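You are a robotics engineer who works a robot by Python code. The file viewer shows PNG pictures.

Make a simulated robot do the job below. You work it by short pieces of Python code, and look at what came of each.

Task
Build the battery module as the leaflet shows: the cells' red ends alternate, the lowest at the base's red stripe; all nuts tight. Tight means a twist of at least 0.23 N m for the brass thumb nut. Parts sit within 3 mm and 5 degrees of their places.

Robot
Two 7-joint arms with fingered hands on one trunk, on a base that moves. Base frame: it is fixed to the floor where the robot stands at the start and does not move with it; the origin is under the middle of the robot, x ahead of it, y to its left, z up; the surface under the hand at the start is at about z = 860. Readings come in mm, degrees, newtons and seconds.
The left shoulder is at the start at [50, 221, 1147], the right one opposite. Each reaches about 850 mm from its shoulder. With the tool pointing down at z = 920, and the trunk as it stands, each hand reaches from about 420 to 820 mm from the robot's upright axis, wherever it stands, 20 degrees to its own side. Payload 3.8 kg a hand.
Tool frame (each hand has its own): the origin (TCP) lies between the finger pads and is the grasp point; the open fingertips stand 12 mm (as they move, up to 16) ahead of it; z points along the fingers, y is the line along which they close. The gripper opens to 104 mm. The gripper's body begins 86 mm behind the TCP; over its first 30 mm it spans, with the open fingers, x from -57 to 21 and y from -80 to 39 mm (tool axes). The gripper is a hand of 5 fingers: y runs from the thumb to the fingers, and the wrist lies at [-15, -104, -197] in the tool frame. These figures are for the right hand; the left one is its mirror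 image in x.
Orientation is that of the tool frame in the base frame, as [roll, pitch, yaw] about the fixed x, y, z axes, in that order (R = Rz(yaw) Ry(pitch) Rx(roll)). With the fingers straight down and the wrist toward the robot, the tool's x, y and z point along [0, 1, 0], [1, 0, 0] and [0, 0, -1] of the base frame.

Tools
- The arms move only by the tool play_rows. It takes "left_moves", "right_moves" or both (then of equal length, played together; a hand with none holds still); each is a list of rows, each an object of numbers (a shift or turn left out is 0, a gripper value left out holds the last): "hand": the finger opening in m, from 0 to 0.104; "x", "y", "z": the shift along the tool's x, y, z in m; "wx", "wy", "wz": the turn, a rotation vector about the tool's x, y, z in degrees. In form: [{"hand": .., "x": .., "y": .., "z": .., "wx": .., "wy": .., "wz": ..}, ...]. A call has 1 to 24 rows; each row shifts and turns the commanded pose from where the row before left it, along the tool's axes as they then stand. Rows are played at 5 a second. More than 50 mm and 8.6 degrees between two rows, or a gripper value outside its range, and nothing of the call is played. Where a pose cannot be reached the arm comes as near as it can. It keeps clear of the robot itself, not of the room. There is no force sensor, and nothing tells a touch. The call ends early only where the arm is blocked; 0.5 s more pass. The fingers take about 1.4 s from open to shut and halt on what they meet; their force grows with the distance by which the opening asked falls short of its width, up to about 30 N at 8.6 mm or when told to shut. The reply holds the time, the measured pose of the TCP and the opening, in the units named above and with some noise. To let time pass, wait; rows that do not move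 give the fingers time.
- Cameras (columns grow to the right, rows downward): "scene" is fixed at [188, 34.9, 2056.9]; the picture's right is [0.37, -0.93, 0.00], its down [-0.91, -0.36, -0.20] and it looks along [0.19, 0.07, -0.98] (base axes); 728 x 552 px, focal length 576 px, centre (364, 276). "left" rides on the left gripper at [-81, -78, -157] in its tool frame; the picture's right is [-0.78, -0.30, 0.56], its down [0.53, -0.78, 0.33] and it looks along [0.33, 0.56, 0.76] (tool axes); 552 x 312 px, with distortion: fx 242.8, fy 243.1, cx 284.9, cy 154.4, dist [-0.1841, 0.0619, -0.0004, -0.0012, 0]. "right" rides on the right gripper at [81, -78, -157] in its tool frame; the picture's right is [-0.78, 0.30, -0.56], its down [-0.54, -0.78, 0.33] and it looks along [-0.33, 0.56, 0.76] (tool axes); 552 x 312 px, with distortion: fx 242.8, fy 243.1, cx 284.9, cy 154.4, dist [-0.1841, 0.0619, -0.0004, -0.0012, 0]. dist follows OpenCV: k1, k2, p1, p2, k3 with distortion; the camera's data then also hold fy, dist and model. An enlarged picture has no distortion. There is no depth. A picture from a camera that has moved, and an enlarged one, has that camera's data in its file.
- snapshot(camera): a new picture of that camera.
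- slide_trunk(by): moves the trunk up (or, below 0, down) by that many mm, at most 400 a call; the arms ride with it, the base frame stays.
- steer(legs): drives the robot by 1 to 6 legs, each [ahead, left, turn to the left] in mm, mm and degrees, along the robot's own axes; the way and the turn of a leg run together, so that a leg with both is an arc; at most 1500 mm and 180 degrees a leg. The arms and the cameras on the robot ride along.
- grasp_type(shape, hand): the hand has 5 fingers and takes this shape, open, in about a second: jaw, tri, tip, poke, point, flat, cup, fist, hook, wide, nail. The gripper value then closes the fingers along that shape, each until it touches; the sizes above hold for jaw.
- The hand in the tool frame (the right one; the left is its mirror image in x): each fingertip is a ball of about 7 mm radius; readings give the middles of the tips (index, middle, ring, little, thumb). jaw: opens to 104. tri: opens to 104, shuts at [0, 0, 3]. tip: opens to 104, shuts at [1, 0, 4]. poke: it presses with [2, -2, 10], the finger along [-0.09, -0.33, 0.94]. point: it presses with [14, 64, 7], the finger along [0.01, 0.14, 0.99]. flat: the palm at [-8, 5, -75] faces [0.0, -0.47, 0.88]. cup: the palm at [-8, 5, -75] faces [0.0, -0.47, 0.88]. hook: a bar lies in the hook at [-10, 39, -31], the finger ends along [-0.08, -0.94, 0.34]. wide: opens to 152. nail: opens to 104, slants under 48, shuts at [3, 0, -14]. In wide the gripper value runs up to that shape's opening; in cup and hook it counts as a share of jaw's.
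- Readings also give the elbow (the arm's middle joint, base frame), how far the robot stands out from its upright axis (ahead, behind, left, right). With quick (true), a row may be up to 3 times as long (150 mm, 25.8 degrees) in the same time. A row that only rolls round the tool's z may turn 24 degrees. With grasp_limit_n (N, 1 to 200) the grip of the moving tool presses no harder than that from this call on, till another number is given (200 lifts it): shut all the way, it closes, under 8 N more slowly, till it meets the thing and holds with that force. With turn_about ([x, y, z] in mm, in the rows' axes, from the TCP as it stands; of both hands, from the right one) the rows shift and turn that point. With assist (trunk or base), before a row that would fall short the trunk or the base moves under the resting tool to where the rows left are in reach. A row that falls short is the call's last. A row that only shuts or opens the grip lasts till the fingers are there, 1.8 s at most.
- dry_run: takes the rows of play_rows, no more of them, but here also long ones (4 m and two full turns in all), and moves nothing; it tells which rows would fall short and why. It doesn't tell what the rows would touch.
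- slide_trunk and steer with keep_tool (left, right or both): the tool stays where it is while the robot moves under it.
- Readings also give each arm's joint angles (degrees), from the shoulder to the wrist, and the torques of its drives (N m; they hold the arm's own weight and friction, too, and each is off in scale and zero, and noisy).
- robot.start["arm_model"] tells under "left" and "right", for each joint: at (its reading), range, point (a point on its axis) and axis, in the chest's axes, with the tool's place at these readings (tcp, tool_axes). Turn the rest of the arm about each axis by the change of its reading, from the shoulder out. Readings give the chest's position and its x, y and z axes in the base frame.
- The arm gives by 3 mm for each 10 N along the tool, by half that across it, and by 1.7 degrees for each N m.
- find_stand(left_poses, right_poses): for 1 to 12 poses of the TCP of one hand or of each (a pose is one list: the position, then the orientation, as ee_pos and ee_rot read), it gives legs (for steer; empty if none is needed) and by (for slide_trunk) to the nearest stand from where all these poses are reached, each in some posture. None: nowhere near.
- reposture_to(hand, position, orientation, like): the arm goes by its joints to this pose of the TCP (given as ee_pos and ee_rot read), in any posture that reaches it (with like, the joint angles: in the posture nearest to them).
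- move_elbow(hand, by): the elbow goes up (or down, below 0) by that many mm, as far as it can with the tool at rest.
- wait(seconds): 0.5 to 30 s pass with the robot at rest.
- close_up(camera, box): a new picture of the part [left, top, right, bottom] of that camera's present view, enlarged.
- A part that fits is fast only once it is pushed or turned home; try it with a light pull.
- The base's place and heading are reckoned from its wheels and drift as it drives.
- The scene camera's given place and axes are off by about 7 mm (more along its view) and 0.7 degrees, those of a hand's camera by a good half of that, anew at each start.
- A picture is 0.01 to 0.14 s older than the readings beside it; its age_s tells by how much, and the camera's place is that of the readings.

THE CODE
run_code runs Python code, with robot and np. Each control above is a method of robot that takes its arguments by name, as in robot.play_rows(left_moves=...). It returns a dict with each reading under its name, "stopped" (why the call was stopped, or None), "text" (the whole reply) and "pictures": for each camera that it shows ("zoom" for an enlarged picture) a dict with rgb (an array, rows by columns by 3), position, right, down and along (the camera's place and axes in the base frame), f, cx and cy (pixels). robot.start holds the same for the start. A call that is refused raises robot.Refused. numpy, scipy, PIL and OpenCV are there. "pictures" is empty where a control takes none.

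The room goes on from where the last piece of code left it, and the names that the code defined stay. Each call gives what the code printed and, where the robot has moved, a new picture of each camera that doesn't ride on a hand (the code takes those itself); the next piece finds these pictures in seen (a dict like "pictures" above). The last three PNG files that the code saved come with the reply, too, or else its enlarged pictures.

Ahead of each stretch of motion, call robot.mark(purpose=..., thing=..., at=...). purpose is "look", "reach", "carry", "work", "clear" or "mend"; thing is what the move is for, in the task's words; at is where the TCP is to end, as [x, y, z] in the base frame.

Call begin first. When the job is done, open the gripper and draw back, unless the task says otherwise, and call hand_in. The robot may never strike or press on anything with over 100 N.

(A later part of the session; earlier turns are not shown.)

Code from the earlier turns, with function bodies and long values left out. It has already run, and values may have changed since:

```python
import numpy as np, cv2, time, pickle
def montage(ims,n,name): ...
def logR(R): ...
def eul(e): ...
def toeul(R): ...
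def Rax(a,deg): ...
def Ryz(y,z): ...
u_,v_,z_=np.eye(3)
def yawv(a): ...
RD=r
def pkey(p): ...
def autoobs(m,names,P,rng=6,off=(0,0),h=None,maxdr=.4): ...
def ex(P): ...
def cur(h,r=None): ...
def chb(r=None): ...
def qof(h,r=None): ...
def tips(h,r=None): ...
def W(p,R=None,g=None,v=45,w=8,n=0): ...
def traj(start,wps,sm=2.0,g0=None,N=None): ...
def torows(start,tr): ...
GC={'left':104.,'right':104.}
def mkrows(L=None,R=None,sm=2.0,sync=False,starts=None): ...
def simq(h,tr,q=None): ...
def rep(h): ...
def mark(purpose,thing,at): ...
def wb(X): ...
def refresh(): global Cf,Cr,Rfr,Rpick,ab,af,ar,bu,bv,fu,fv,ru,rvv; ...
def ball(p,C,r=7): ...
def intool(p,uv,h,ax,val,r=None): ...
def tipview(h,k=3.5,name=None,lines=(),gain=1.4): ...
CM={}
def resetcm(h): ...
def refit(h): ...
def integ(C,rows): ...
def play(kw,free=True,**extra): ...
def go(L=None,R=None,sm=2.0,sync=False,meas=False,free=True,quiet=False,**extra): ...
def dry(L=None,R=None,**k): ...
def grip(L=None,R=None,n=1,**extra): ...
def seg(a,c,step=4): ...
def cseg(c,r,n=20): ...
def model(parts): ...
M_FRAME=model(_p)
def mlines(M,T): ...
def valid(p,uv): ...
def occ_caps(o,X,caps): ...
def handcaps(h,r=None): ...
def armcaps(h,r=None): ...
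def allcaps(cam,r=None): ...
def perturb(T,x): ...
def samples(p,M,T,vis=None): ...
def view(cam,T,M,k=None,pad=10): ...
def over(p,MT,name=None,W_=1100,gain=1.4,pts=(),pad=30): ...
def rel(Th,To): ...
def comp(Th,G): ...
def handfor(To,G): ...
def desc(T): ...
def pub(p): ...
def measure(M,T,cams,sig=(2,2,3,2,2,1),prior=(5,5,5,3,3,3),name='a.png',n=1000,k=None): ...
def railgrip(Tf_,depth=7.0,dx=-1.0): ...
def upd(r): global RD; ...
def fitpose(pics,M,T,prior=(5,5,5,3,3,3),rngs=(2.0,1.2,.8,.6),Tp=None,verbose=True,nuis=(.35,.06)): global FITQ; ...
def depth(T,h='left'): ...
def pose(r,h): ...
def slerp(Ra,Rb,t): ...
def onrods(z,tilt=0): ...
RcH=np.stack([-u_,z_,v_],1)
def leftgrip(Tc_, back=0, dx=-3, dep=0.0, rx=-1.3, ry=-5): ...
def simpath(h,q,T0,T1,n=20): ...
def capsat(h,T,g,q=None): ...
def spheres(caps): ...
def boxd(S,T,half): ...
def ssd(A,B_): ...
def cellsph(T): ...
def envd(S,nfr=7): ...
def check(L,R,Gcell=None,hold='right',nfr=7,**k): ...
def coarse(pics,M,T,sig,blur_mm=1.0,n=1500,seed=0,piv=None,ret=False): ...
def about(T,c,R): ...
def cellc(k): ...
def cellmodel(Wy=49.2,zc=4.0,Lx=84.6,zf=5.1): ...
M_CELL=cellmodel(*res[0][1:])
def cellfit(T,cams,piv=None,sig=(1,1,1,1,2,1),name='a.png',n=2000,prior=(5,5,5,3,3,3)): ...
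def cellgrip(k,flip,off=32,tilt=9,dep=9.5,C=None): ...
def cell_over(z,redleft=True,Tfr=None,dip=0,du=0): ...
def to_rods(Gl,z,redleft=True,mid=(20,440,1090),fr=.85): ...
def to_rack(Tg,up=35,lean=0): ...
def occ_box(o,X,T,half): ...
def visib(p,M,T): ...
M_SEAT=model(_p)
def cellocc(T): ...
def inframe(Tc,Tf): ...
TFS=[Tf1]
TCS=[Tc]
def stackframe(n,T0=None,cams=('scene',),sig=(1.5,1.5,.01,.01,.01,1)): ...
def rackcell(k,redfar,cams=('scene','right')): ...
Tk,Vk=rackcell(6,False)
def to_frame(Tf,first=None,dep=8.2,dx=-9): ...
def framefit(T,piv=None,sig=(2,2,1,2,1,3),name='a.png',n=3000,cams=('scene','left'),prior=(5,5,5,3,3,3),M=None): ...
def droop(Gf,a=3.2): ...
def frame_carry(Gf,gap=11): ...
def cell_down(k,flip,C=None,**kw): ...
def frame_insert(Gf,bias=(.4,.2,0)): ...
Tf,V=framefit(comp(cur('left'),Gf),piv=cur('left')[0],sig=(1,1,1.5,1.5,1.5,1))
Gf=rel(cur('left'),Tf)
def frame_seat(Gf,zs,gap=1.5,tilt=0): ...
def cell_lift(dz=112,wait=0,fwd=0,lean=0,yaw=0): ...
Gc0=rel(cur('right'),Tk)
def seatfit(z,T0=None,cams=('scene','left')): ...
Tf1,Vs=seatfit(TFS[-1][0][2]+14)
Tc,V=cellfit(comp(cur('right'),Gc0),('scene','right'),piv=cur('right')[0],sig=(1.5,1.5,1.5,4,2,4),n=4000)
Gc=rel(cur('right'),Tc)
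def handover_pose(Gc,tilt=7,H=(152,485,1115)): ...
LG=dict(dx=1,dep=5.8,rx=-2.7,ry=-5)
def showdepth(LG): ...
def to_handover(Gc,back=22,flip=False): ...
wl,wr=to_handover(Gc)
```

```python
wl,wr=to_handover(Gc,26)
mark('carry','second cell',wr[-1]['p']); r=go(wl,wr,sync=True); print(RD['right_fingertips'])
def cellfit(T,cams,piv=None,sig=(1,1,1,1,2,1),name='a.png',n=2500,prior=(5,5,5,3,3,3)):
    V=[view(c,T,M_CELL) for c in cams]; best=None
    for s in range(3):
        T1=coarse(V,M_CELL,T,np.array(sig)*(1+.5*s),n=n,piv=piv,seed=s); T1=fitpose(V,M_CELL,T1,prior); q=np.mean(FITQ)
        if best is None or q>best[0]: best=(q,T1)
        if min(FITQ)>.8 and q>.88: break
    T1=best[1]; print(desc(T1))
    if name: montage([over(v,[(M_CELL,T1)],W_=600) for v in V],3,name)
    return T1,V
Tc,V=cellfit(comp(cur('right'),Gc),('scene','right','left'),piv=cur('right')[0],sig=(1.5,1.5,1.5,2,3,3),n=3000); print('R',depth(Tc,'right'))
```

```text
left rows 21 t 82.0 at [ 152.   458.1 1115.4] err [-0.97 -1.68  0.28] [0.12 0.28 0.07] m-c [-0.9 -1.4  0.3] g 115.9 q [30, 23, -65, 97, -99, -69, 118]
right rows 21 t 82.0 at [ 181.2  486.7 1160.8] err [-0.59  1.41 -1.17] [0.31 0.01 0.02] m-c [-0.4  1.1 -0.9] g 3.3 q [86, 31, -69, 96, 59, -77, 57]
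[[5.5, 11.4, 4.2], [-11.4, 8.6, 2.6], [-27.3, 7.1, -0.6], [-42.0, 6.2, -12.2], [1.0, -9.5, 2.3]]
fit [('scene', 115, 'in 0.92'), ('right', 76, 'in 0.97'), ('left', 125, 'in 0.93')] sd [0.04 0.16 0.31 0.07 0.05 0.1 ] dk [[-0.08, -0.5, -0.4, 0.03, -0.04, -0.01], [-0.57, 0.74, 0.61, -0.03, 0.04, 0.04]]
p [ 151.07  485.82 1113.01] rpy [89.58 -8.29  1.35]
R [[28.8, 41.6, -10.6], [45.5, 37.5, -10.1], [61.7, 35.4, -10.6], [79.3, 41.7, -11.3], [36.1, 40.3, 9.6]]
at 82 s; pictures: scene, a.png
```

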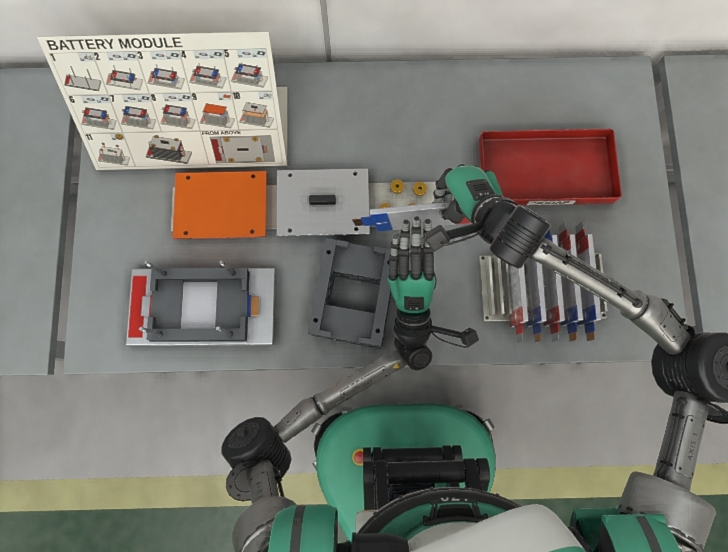

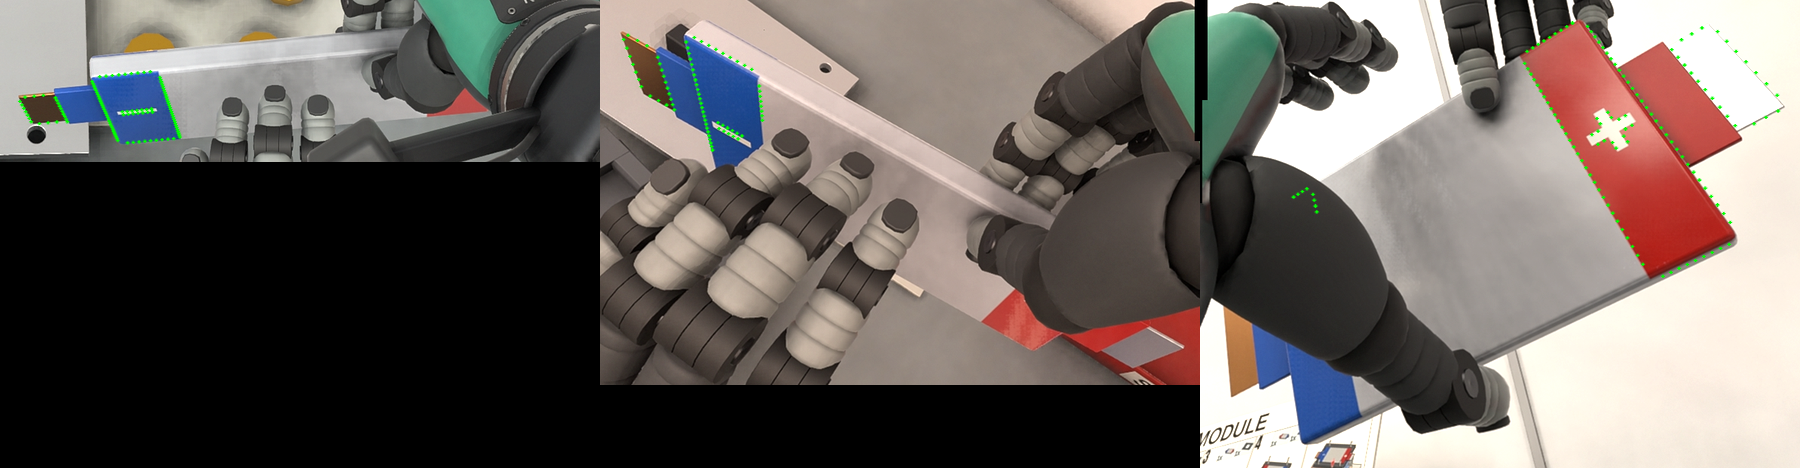

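```python
def take(Tc):
    Tl=leftgrip(Tc,0,**LG); Tl1=leftgrip(Tc,15,**LG)
    return [W(*Tl1,v=10,w=3),W(*Tl,111,v=7),W(None,n=1),W(None,g=92,n=.5),W(None,g=0,n=.01),W(None,n=2)]
wl=take(Tc); kw,_=mkrows(wl,None,starts=CM); print([(round(x['z']*1000,1),x.get('hand')) for x in kw['left_moves']])
mark('reach','second cell',wl[1]['p']); r=go(wl); print(RD['left_fingertips'])
Tc,V=cellfit(Tc,('scene','right','left'),piv=cur('right')[0],sig=(1.5,1.5,1.5,2,3,2)); print('L',depth(Tc)); print('R',depth(Tc,'right'))
```

```text
[(2.5, 0.116), (6.6, 0.116), (7.9, 0.11428), (6.3, 0.11198), (3.2, 0.111), (0.4, 0.0), (0.0, 0.0), (0.0, 0.0), (0.0, 0.0)]
left rows 9 t 84.8 at [ 151.8  485.7 1111.9] err [-0.27 -0.92 -1.23] [ 0.22  0.21 -0.13] m-c [-0.3 -0.6 -1. ] g 95.6 q [33, 20, -64, 91, -98, -69, 120]
[[-5.8, 56.9, 3.0], [11.3, 55.5, 4.0], [27.4, 56.4, -0.3], [42.9, 49.0, -14.8], [0.2, -54.3, 3.5]]
fit [('scene', 89, 'in 0.92'), ('right', 50, 'in 0.92'), ('left', 117, 'in 0.99')] sd [0.05 0.16 0.31 0.09 0.06 0.1 ] dk [[0.23, 0.9, 0.33, -0.01, 0.01, -0.03], [0.28, 0.31, 0.2, -0.03, 0.02, 0.02]]
p [ 151.95  487.13 1113.46] rpy [90.23 -8.71  1.07]
L [[6.2, 55.4, 1.2], [-10.7, 54.3, -1.3], [-27.1, 55.2, 1.6], [-43.9, 47.5, 14.5], [-0.9, -55.6, -4.3]]
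R [[27.4, 42.4, -10.5], [44.9, 37.9, -11.0], [59.7, 35.0, -11.8], [79.5, 43.3, -11.3], [34.8, 40.0, 9.4]]
at 85 s; pictures: scene, a.png
```

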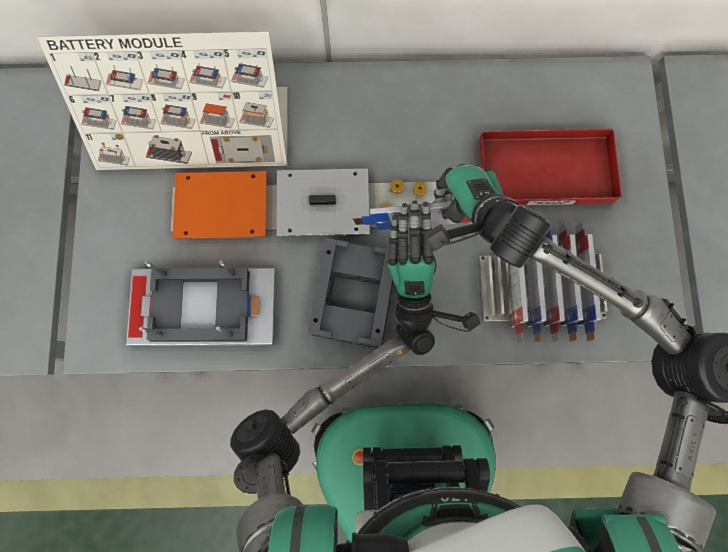

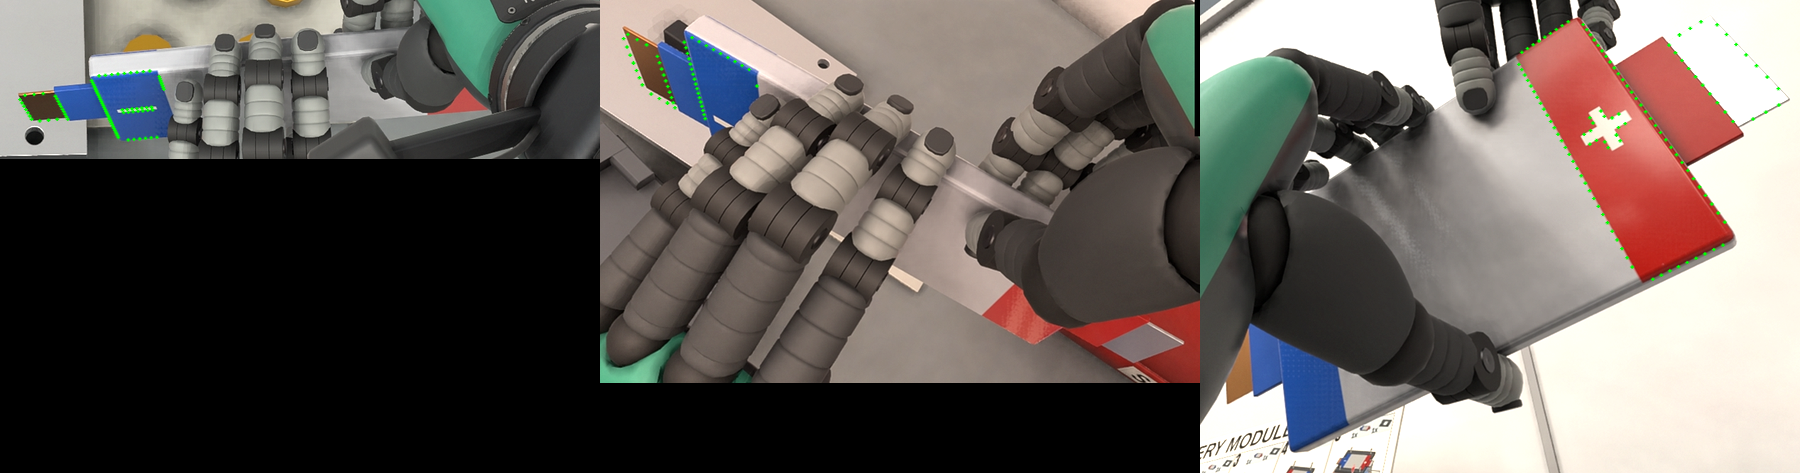

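```python
p0,R0_=CM['left']; R1_=R0_@Rax([1,0,0],1.3); p1=p0+R0_[:,2]*2.2
print((p1+np.array([[0,55,3],[0,-55,3]])@R1_.T-p0)@R0_)
mark('mend','second cell',p1)
wl=[W(None,g=107,n=.01),W(None,n=2),W(p1,R1_,n=1.5),W(None,n=1),W(None,g=0,n=.01),W(None,n=2)]
GC['left']=107
r=go(wl); print(RD['left_fingertips'])
def ldepth(Tc):
    s=np.sign(Tc[1][:,2]@cur('left')[1][:,2]); return (np.array(depth(Tc))[:,2]*s+5).round(1)
Tc,V=cellfit(Tc,('scene','right','left'),piv=cur('right')[0],sig=(1.5,1.5,1.5,2,3,2)); print('L',depth(Tc),ldepth(Tc)); print('R',depth(Tc,'right'))
```

```text
[[  0.    54.92   6.45]
 [ -0.   -55.05   3.95]]
left rows 9 t 87.5 at [ 151.5  488.7 1113.1] err [-0.71  0.09  0.05] [0.01 0.17 0.15] m-c [-0.6 -0.   0.1] g 95.4 q [33, 20, -63, 92, -96, -68, 119]
[[-5.8, 56.9, 3.0], [11.2, 55.4, 3.7], [28.4, 55.1, -0.2], [42.8, 51.2, -16.0], [0.2, -56.2, 2.9]]
fit [('scene', 88, 'in 0.93'), ('right', 47, 'in 0.94'), ('left', 117, 'in 0.99')] sd [0.06 0.16 0.32 0.09 0.07 0.1 ] dk [[0.4, 0.92, 0.13, 0.02, 0.01, -0.06], [-0.23, 0.84, 0.55, -0.05, 0.05, 0.03]]
p [ 152.35  487.65 1113.19] rpy [90.53 -9.27  0.5 ]
L [[6.4, 56.8, -3.0], [-10.5, 55.7, -4.9], [-27.9, 55.8, -2.2], [-43.5, 52.1, 12.5], [-2.2, -56.1, -4.5]] [ 8.   9.9  7.2 -7.5  9.5]
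R [[28.6, 41.8, -9.5], [45.7, 36.9, -11.3], [60.9, 34.1, -11.1], [79.1, 42.6, -11.6], [34.6, 39.8, 9.6]]
at 88 s; pictures: scene, a.png
```

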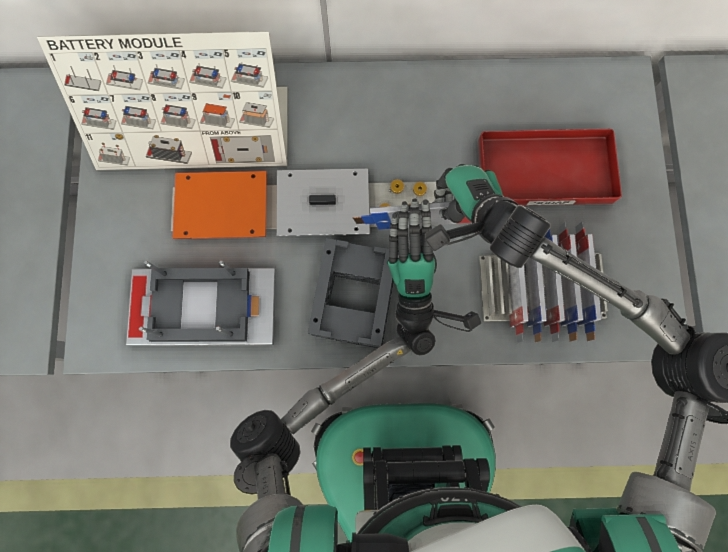

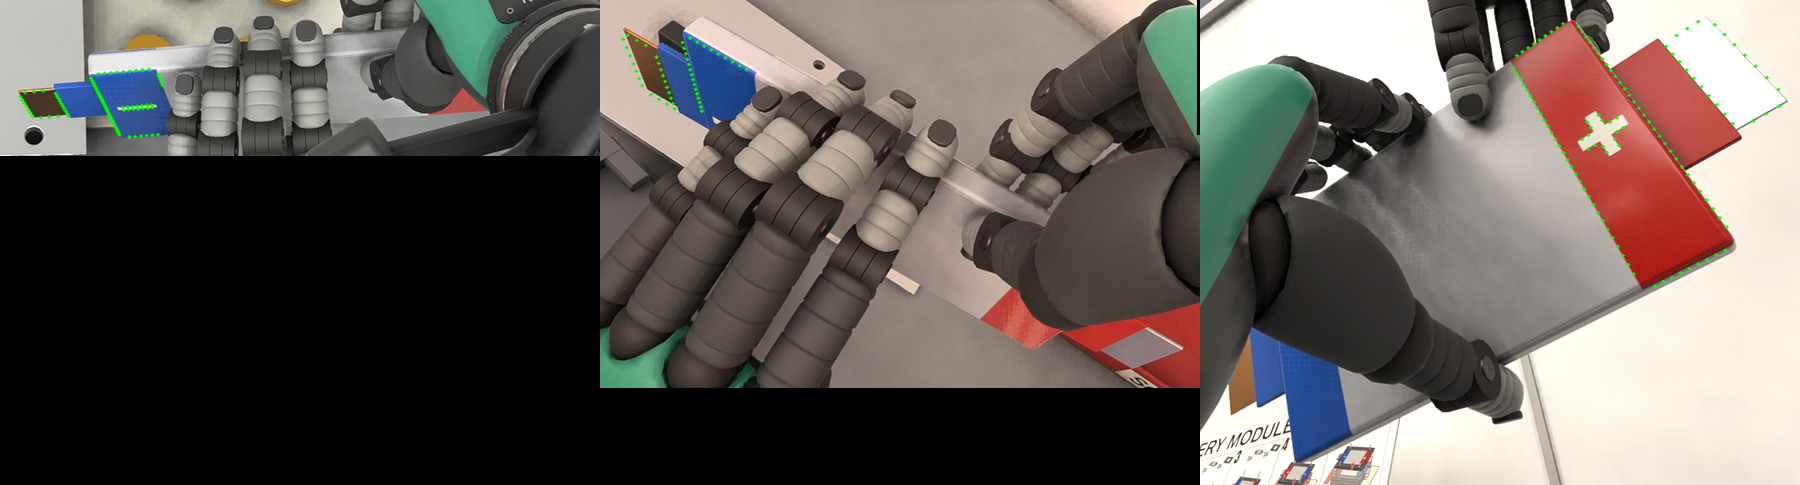

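```python
Gl=rel(cur('left'),Tc); print(Gl[0],np.degrees(logR(Gl[1]@np.diag([-1,1,-1]))))
def cell_over(z,Gl,Tfr=None,dip=0,du=0):
    Tfr=Tfr or Tf1; a=toeul(Tfr[1])[2]; x=yawv(a); x=x if x[0]<0 else -x
    R=Ryz(np.cross(-z_,x),-z_); R=Rax(R[:,1],dip)@R
    R=R@np.diag(np.sign(np.diag(Gl[1])))
    return np.array([Tfr[0][0],Tfr[0][1],z])-x*du,R
def to_rods(Gl,z,mid=(40,440,1092),fr=.88,wait=2):
    Th=handfor(cell_over(z,Gl),Gl); p0,R0_=CM['left']
    return [W(None,n=wait),W(p0+[0,0,-4],v=4),W(mid,slerp(R0_,Th[1],fr),v=30,w=8.4),W(Th[0]+[25,10,25],Th[1],v=48,w=7),W(*Th,v=24)]
def to_rack(Tg,up=30,rel_=True):
    p0,R0_=CM['right']
    return ([W(None,g=24,n=.01),W(None,n=2)] if rel_ else [])+[W(p0+[0,0,26],v=13),W(Tg[0]+[-30,20,up+55],slerp(R0_,Tg[1],.8),18,v=30,w=7),W(Tg[0]+[0,0,up],Tg[1],v=20)]
GC['right']=24
Tg=cellgrip(1,False,tilt=10)
wl=to_rods(Gl,1040); wr=to_rack(Tg)
check(wl,wr,Gl,'left',nfr=5); dry(wl,wr);
```

```text
[-0.94 -0.   -0.95] [ 0.59  4.06 -1.33]
left rows 23 [-11.  67.  25. 106.  72. -68.   4.] marg 16.0 minj6 57.0 step 15.0 e 0.0
right rows 23 [ 67.  42. -62.  70. 107. -86. -64.] marg 29.0 minj6 67.0 step 11.0 e 0.0
{'hands': (11, 0), 'l_rods': (52, 22), 'l_stack': (44, 2), 'r_rack': (10, 22), 'cell_other': (-10, 6), 'c_rods': (28, 22)}
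rows 23 ['every row is in reach']
at 88 s; pictures: scene
```

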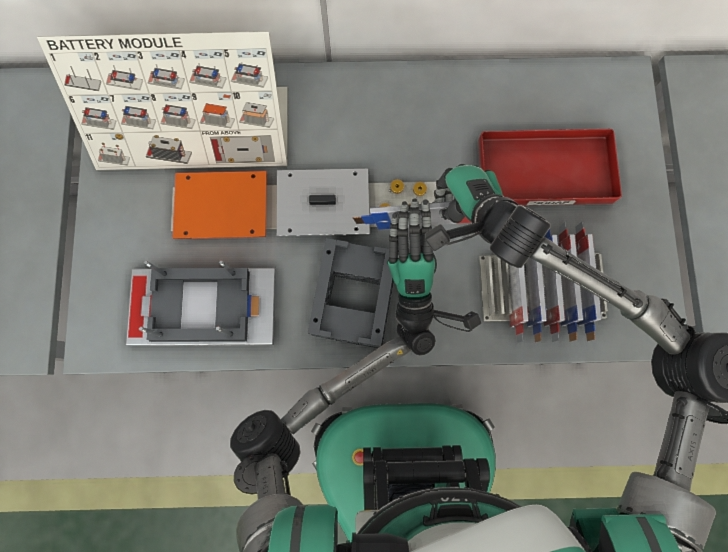

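```python
def to_rack(Tg,up=30,rel_=True):
    p0,R0_=CM['right']; pm=p0+(Tg[0]-p0)*.5; pm[2]=p0[2]+10
    return ([W(None,g=24,n=.01),W(None,n=2)] if rel_ else [])+[W(p0+[0,0,38],v=15),W(pm,slerp(R0_,Tg[1],.35),v=25,w=7),W(Tg[0]+[-10,10,up+45],slerp(R0_,Tg[1],.95),18,v=30,w=7),W(Tg[0]+[0,0,up],Tg[1],v=20)]
wr=to_rack(Tg); check(wl,wr,Gl,'left',nfr=5); dry(wl,wr);
```

```text
left rows 23 [-11.  67.  25. 106.  72. -68.   4.] marg 16.0 minj6 57.0 step 15.0 e 0.0
right rows 23 [ 67.  41. -61.  70. 106. -86. -64.] marg 28.0 minj6 72.0 step 11.0 e 0.0
{'hands': (11, 0), 'l_rods': (52, 22), 'l_stack': (44, 2), 'r_rack': (10, 22), 'cell_other': (1, 1), 'c_rods': (28, 22)}
rows 23 ['every row is in reach']
at 88 s; pictures: scene
```

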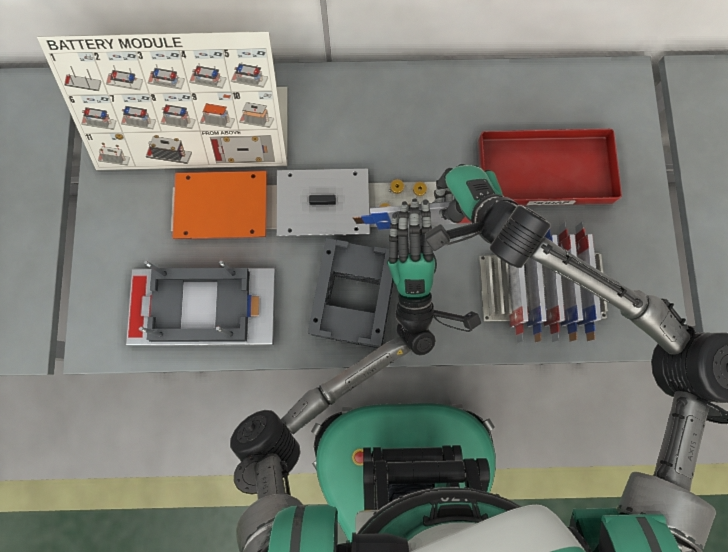

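```python
mark('carry','second cell',wl[-1]['p']); r=go(wl,wr); print(RD['left_fingertips'],RD['left_gripper_width'])
Gp=(Gl[0]+[0,0,4],Gl[1])
Tc,V=cellfit(comp(cur('left'),Gp),('scene','left'),piv=cur('left')[0],sig=(2,2,2.5,1.5,3,2),n=3000); print('L',depth(Tc),ldepth(Tc))
Gl=rel(cur('left'),Tc); print(Gl[0],np.degrees(logR(Gl[1]@np.diag(np.sign(np.diag(Gl[1]))))))
```

```text
left rows 23 t 93.5 at [-290.   383.1 1037. ] err [ 0.13  1.13 -1.95] [ 0.09 -0.16  0.09] m-c [ 0.1  1.  -1.7] g 95.4 q [-10, 66, 24, 106, 72, -68, 4]
right rows 23 t 93.5 at [354.1 435.  991.1] err [-0.79  0.3   0.16] [ 0.01  0.05 -0.03] m-c [-0.6  0.2  0.1] g 18.2 q [66, 41, -60, 69, 105, -87, -64]
[[-6.3, 56.2, 3.9], [11.2, 55.4, 3.7], [28.2, 54.7, 1.3], [42.9, 49.6, -16.2], [0.9, -54.9, 2.8]] 95.4
fit [('scene', 124, 'in 1.00'), ('left', 117, 'in 0.84')] sd [0.1  0.09 0.34 0.18 0.09 0.04] dk [[1.6, -0.03, -0.42, -0.01, 0.01, -0.01]]
p [-291.34  384.39 1033.63] rpy [ 0.19  2.61 -1.86]
L [[8.9, 54.9, 0.9], [-8.5, 54.4, -1.0], [-25.7, 53.9, -0.6], [-42.5, 48.9, 15.0], [-0.2, -56.1, 0.0]] [  4.1   6.    5.6 -10.    5. ]
[1.7  1.2  3.31] [ 0.53  6.83 -0.94]
at 93 s; pictures: scene, a.png
```

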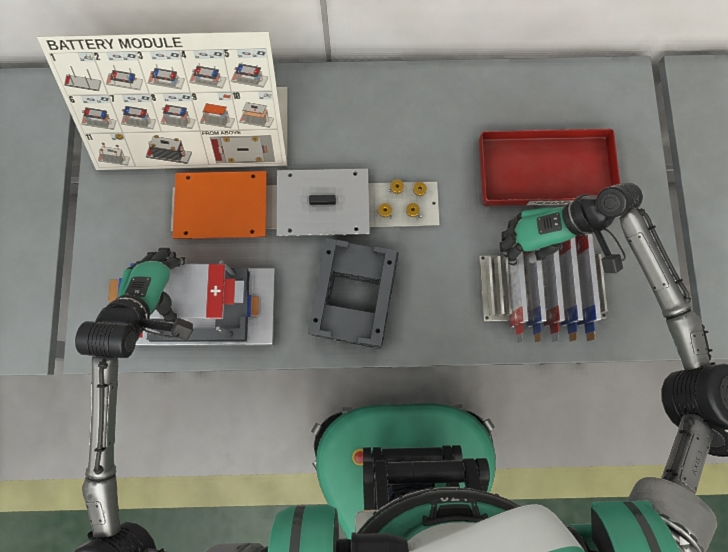

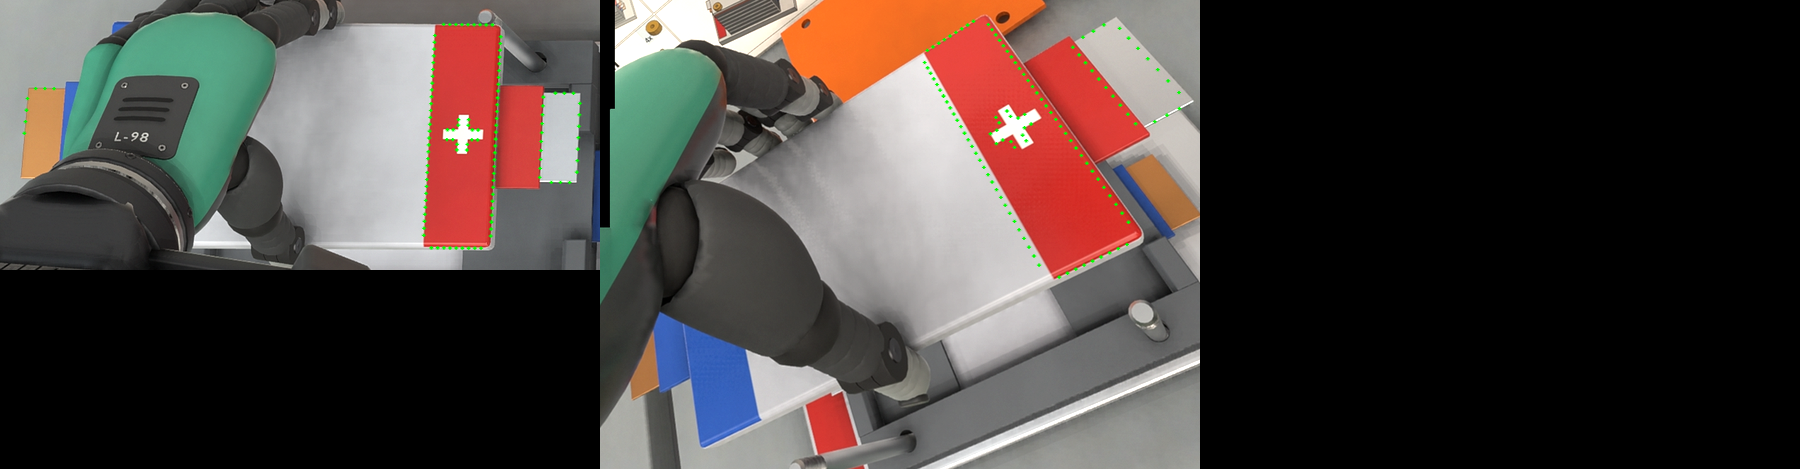

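```python
def prehover(Gl,dip=7,gap=5):
    ZF=Tf1[0][2]; zc=ZF+gap+5+85*np.sin(np.radians(dip))
    Tb=handfor(cell_over(zc,Gl,dip=dip,du=.5),Gl); p0,R0_=CM['left']; za=max(1010,zc+12)
    return [W(Tb[0]+[0,0,za-zc],slerp(R0_,Tb[1],.5),v=16),W(Tb[0]+[0,0,10],Tb[1],v=26),W(*Tb,v=10)]
wl=prehover(Gl); r=go(wl); print(RD['left_fingertips'],RD['left_gripper_width'])
Tc,V=cellfit(comp(cur('left'),Gl),('scene','left'),piv=cur('left')[0],sig=(1.5,1.5,2,1,2,1),n=3000); print('L',depth(Tc),ldepth(Tc)); Gl=rel(cur('left'),Tc)
def inframe(Tc,Tf):
    R=Tc[1]; s=np.sign(R[2,2]); C=(np.array([[x,y,-5*s] for x in(85,-85) for y in(50,-50)])@R.T+Tc[0]-Tf[0])@Tf[1]; C=C[np.lexsort((C[:,1]>0,C[:,0]>0))]; return C.round(1).tolist()
print(inframe(Tc,Tf1))
```

```text
left rows 8 t 96.2 at [-286.9  379.8  930.1] err [ 0.17 -0.81 -1.5 ] [-0.15 -0.21  0.  ] m-c [ 0.  -0.6 -1.2] g 95.4 q [-13, 60, 13, 104, 59, -56, 4]
[[-6.3, 56.2, 3.9], [11.2, 55.4, 3.7], [28.2, 54.7, 1.3], [42.9, 49.6, -16.2], [-0.3, -54.9, 3.0]] 95.4
fit [('scene', 138, 'in 0.96'), ('left', 117, 'in 0.73')] sd [0.08 0.07 0.29 0.18 0.09 0.04] dk [[0.42, -0.57, -0.23, 0.01, 0.02, -0.01]]
fit [('scene', 138, 'in 0.96'), ('left', 117, 'in 0.73')] sd [0.08 0.07 0.29 0.18 0.09 0.04] dk [[0.42, -0.57, -0.23, 0.01, 0.02, -0.01]]
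fit [('scene', 138, 'in 0.96'), ('left', 117, 'in 0.73')] sd [0.08 0.07 0.29 0.18 0.09 0.04] dk [[0.42, -0.57, -0.23, 0.01, 0.02, -0.01]]
p [-287.51  381.43  925.75] rpy [ 0.81  6.95 -1.58]
L [[7.8, 54.5, 0.9], [-9.6, 53.9, -1.0], [-26.8, 53.5, -0.7], [-43.6, 48.8, 14.9], [-0.1, -56.5, 1.8]] [ 4.1  6.   5.7 -9.9  3.2]
[[-85.6, -49.7, 3.3], [-85.4, 50.3, 1.9], [83.2, -49.7, 23.8], [83.4, 50.3, 22.4]]
at 96 s; pictures: scene, a.png
```

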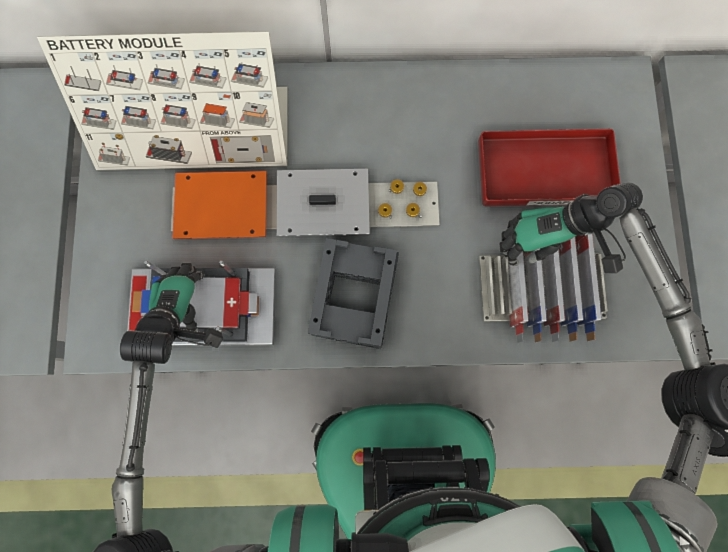

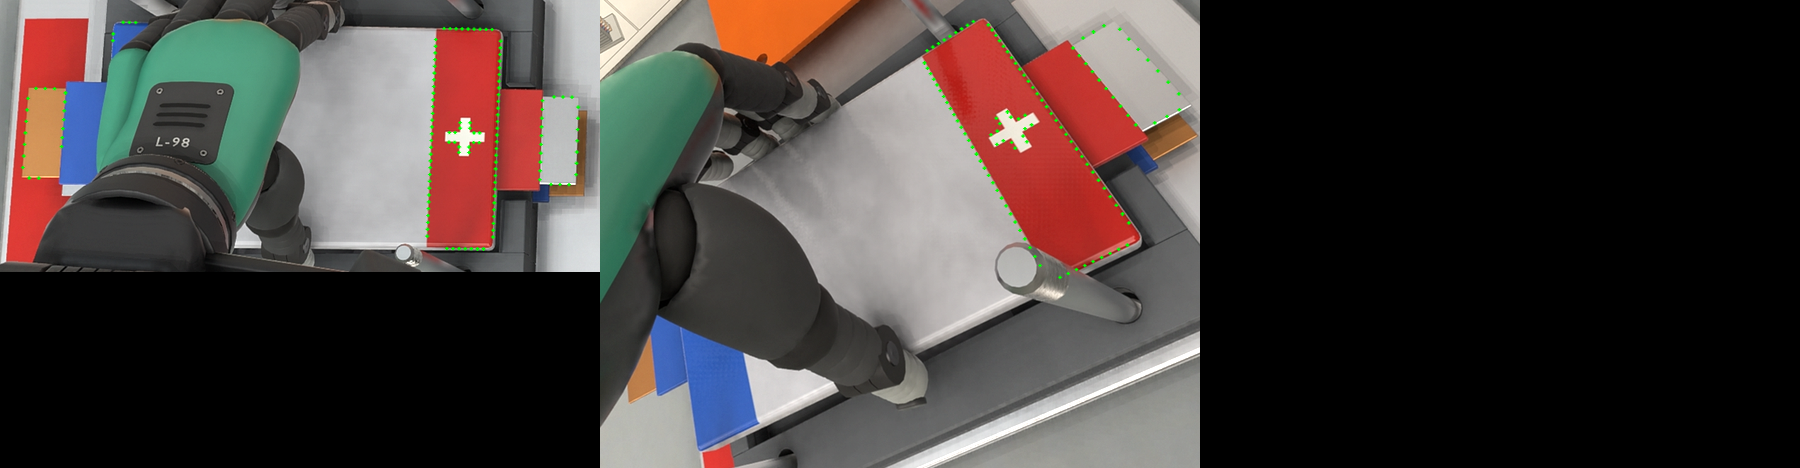

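```python
def lay(Tc):
    C=np.array(inframe(Tc,Tf1)); Rf=Tf1[1]
    T_=(tips('left')-Tf1[0])@Rf; low=(T_[:,2]-[7,7,7,7,8]).min()
    dz=min(low-1.0,C[:,2].min()+9.5)
    d=Rf@np.array([-84.4-C[:2,0].mean(),-(C[:2,1].mean()*.6+C[2:,1].mean()*.4),0]); yaw=-np.degrees((C[2:,1].mean()-C[:2,1].mean())/170)
    p0,R0_=CM['left']; R1_=Rax(z_,yaw)@R0_; print('low tip',low.round(1),'dz',round(dz,1),'d',d.round(2),'yaw',round(yaw,2))
    return [W(p0+d-[0,0,1],R1_,n=1),W(p0+d-[0,0,dz],v=5),W(None,n=1.5),W(None,g=88,n=.01),W(None,g=109,n=2.5),W(None,n=1)]
wl=lay(Tc); r=go(wl,free=False); print(RD['left_fingertips'],RD['left_gripper_width'])
def seated():
    T0=cell_over(Tf1[0][2]-7,Gl); Tc,V=cellfit(T0,('scene','left'),sig=(1,1,2,1,1,.5),n=2000); print(inframe(Tc,Tf1)); return Tc
Tc=seated()
```

```text
low tip 10.8 dz 9.8 d [-1.09  0.33 -0.  ] yaw -0.0
left rows 10 t 99.9 at [-289.   380.6  920.3] err [-0.96 -0.05 -1.12] [-0.16 -0.16 -0.1 ] m-c [-1.  -0.  -1.1] g 107.7 q [-12, 60, 12, 103, 59, -55, 3]
[[-6.3, 61.3, 2.0], [11.2, 62.2, 2.1], [28.1, 61.7, -0.5], [43.3, 59.1, -21.5], [0.0, -62.3, 0.8]] 107.7
fit [('scene', 125, 'in 1.00'), ('left', 127, 'in 0.88')] sd [0.09 0.08 0.33 0.16 0.07 0.03] dk [[-0.27, 0.24, 0.12, 0.0, -0.01, 0.01]]
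p [-288.97  381.92  900.97] rpy [-0.18  0.16 -1.49]
[[-85.2, -50.2, -12.4], [-85.3, 49.8, -12.1], [84.8, -49.9, -11.9], [84.7, 50.1, -11.6]]
at 100 s; pictures: scene, a.png
```

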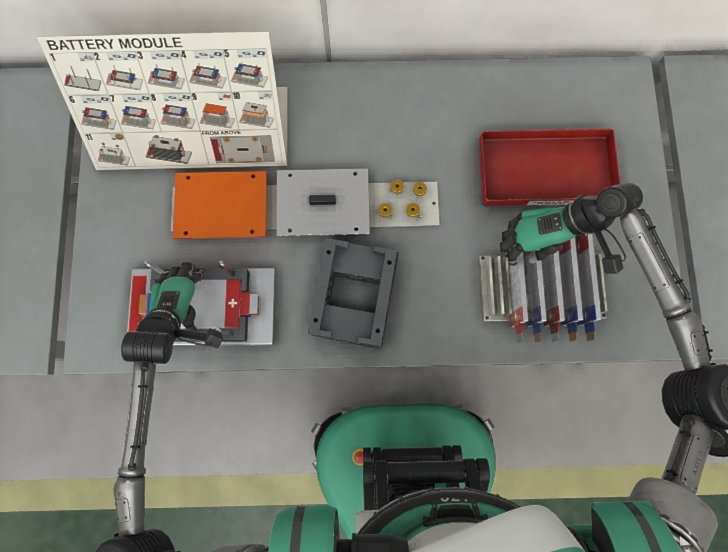

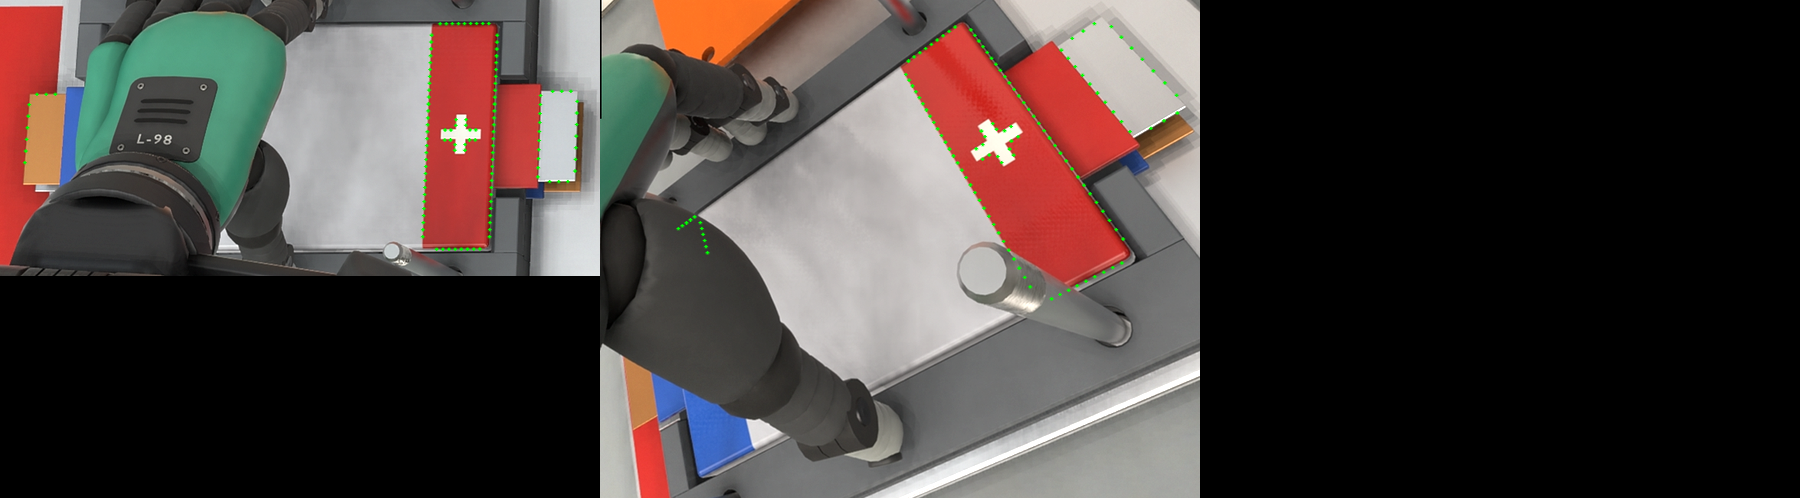

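```python
TCS.append(Tc)
LG=dict(dx=1,dep=7.0,rx=-2.0,ry=-5); showdepth(LG)
ORD=['first','second','third','fourth','fifth','sixth','seventh']
def stepA(layer,dep=8.2):
    global Tf,Gf
    n=8-layer
    Tf,Vs=stackframe(n,sig=(2.5,2.5,.01,.01,.01,2)); assert FITQ[0]>.75
    wl=to_frame(Tf,dep=dep); wl[0]['g']=95
    check(wl,None,None,nfr=n)
    mark('reach',ORD[layer-1]+' frame',wl[-1]['p']); go(wl); d=np.array(depth(Tf)); print(d.tolist())
    assert -8.5<d[4,2]<-4 and d[0,1]<-82 and d[4,1]>-41, 'grip place'
    grip(0)
    Tf,V=framefit(Tf,piv=cur('left')[0],name=None); Gf=rel(cur('left'),Tf); print('G',Gf[0],toeul(Gf[1]),depth(Tf)); assert min(FITQ)>.75
    montage([over(Vs[0],[(M_FRAME,Tf)],W_=500)]+[over(v,[(M_FRAME,Tf)],W_=500) for v in V],3,'a.png')
Tk,Vk=rackcell(1,False); montage([over(v,[(M_CELL,Tk)],W_=600) for v in Vk],2,'b.png')
stepA(3)
```

```text
[ 8.38 10.06  7.75 -3.87 11.14]
fit [('scene', 117, 'in 0.93'), ('right', 123, 'in 0.84')] sd [0.18 0.07 0.42 0.07 0.07 0.09] dk [[0.28, 0.24, -0.0, 0.04, -0.01, 0.01]]
p [354.95 402.06 917.75] rpy [ 90.23   0.18 -90.8 ] off [-0.63 -0.08  0.23] top [-0.83 -0.23  0.23]
fit [('scene', 49, 'in 1.00')] sd [0.05 0.06 0.19 0.02 0.02 0.03] dk []
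fit [('scene', 285, 'in 0.89')] sd [0.02 0.04 0.17 0.02 0.02 0.02] dk []
p [ 25.96 392.83 931.97] rpy [ 0.02  0.01 78.27]
left rows 21 [ 45.  30. -45.  88.  80. -88. -60.] marg 24.0 minj6 56.0 step 14.0 e 0.0
right rows 21 [ 66.  41. -61.  69. 105. -87. -64.] marg 28.0 minj6 87.0 step 0.0 e 0.0
{'l_rods': (14, 0), 'l_stack': (-15, 20), 'l_table': (51, 20), 'r_rack': (10, 20)}
left rows 21 t 104.4 at [ 85.5 372.1 926.2] err [ 0.41  0.53 -0.8 ] [-0.3   0.21  0.19] m-c [ 0.4  0.4 -0.6] g 41.4 q [45, 29, -45, 88, 80, -89, -59]
[[-14.7, -89.7, -11.0], [2.3, -89.1, -12.1], [19.1, -90.2, -9.8], [34.6, -93.5, 0.9], [-8.5, -33.8, -6.8]]
left t 105.9 g 21.4 tips [[-6.1, 14.6, 3.8], [11.1, 19.7, 4.5], [28.5, 16.7, 1.0], [43.0, 12.0, -11.5], [-0.7, -19.1, 2.9]] at [ 85.  370.5 927.6]
fit [('scene', 117, 'in 0.98'), ('left', 80, 'in 0.97')] sd [0.04 0.06 0.39 0.14 0.26 0.03] dk [[-0.06, -1.04, 0.03, 0.02, -0.0, -0.07]]
p [ 23.82 393.   931.25] rpy [ 0.43  0.71 78.73]
G [  9.75 -64.58  -0.22] [176.76   3.5   -0.27] [[-16.4, -78.8, -7.5], [0.7, -83.9, -9.5], [18.3, -81.1, -6.9], [33.5, -77.1, 4.9], [-10.8, -45.2, -5.0]]
at 106 s; pictures: scene, b.png, a.png
```

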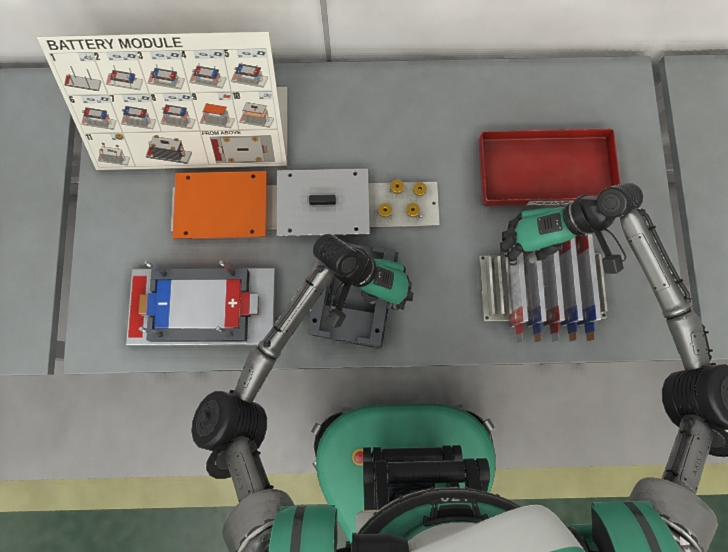

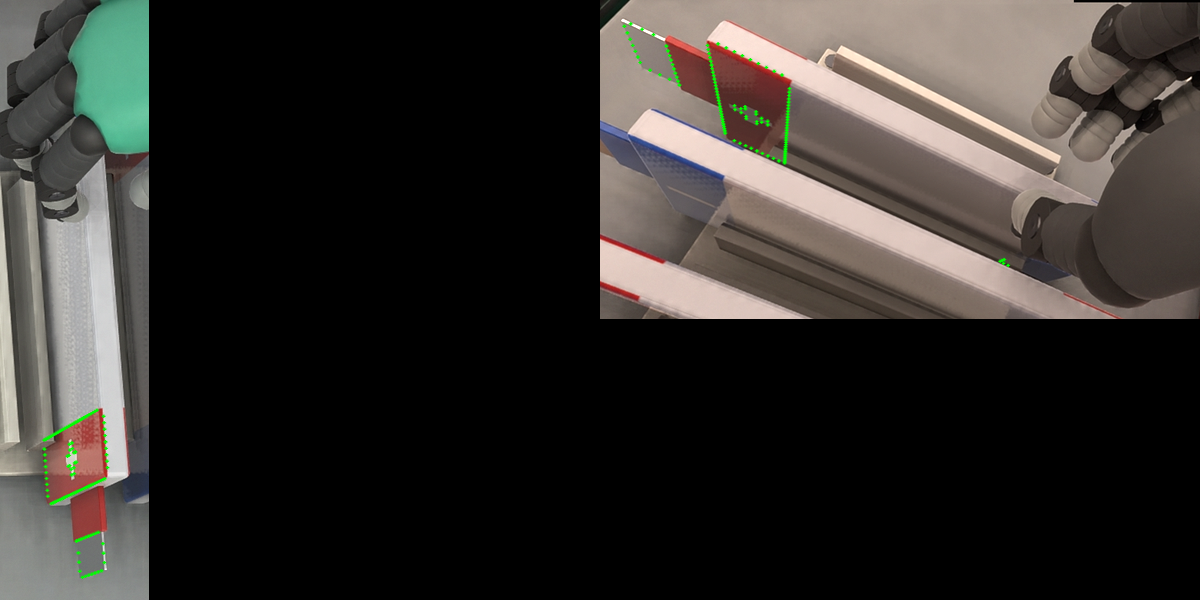

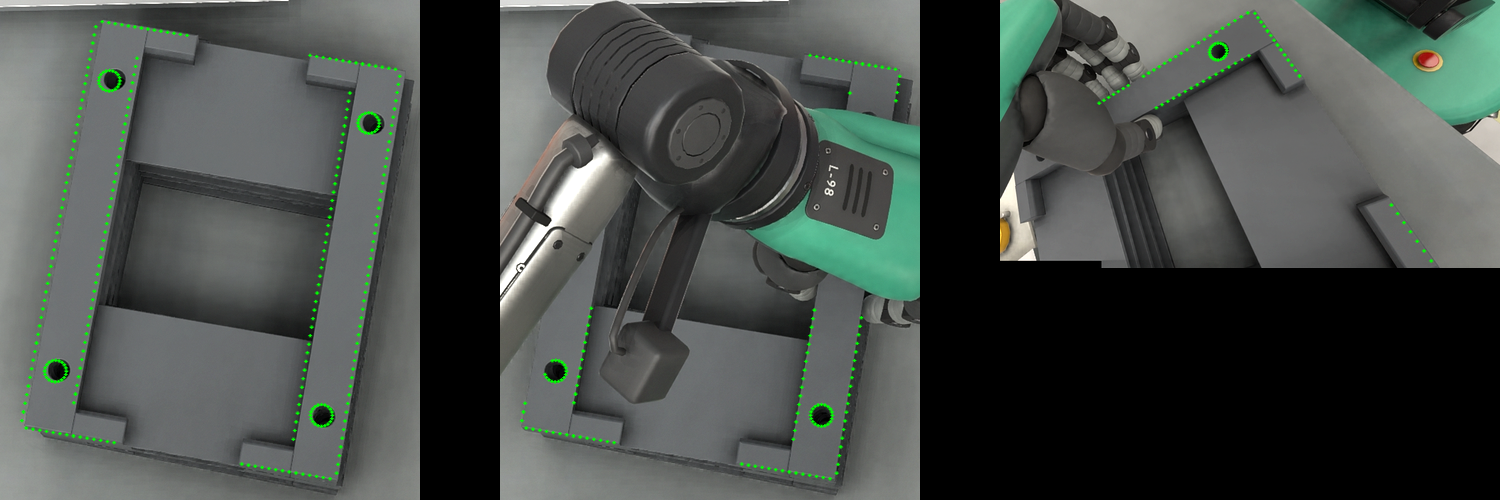

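```python
p0,R0_=CM['left']; mark('carry','third frame',p0+[0,0,14])
r=go([W(p0+[0,0,5],v=1.8),W(p0+[0,0,14],v=6)]); print(RD['left_fingertips'],RD['left_gripper_width'])
Tf,V=framefit(comp(cur('left'),droop(Gf)),piv=cur('left')[0],sig=(2,2,2,2,2,3)); Gf=rel(cur('left'),Tf); print('G',Gf[0],toeul(Gf[1]),depth(Tf))
```

```text
left rows 7 t 107.8 at [ 85.3 371.1 941.5] err [ 0.17 -0.56  0.66] [-0.19 -0.01  0.19] m-c [ 0.1 -0.5  0.5] g 16.2 q [46, 30, -44, 89, 80, -90, -58]
[[-6.1, 14.6, 3.8], [11.0, 14.7, 3.1], [28.3, 16.6, -0.8], [42.0, 11.5, -13.7], [-1.5, -15.7, 2.3]] 16.2
fit [('scene', 124, 'in 0.75'), ('left', 87, 'in 0.99')] sd [0.05 0.05 0.32 0.14 0.19 0.03] dk [[0.2, -0.03, 0.05, 0.01, 0.0, -0.02]]
fit [('scene', 124, 'in 0.75'), ('left', 87, 'in 0.99')] sd [0.05 0.05 0.31 0.14 0.19 0.03] dk [[0.2, -0.03, 0.05, 0.01, 0.0, -0.02]]
fit [('scene', 124, 'in 0.75'), ('left', 87, 'in 0.99')] sd [0.05 0.05 0.32 0.14 0.19 0.03] dk [[0.2, -0.03, 0.05, 0.01, 0.0, -0.02]]
p [ 24.84 391.13 941.15] rpy [-3.61  1.02 79.77]
G [  7.8  -63.07   3.64] [172.83   3.1   -1.23] [[-15.6, -76.8, -9.0], [1.6, -77.3, -9.3], [19.0, -79.9, -6.6], [33.5, -76.6, 6.0], [-10.2, -47.0, -4.0]]
at 108 s; pictures: scene, a.png
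```

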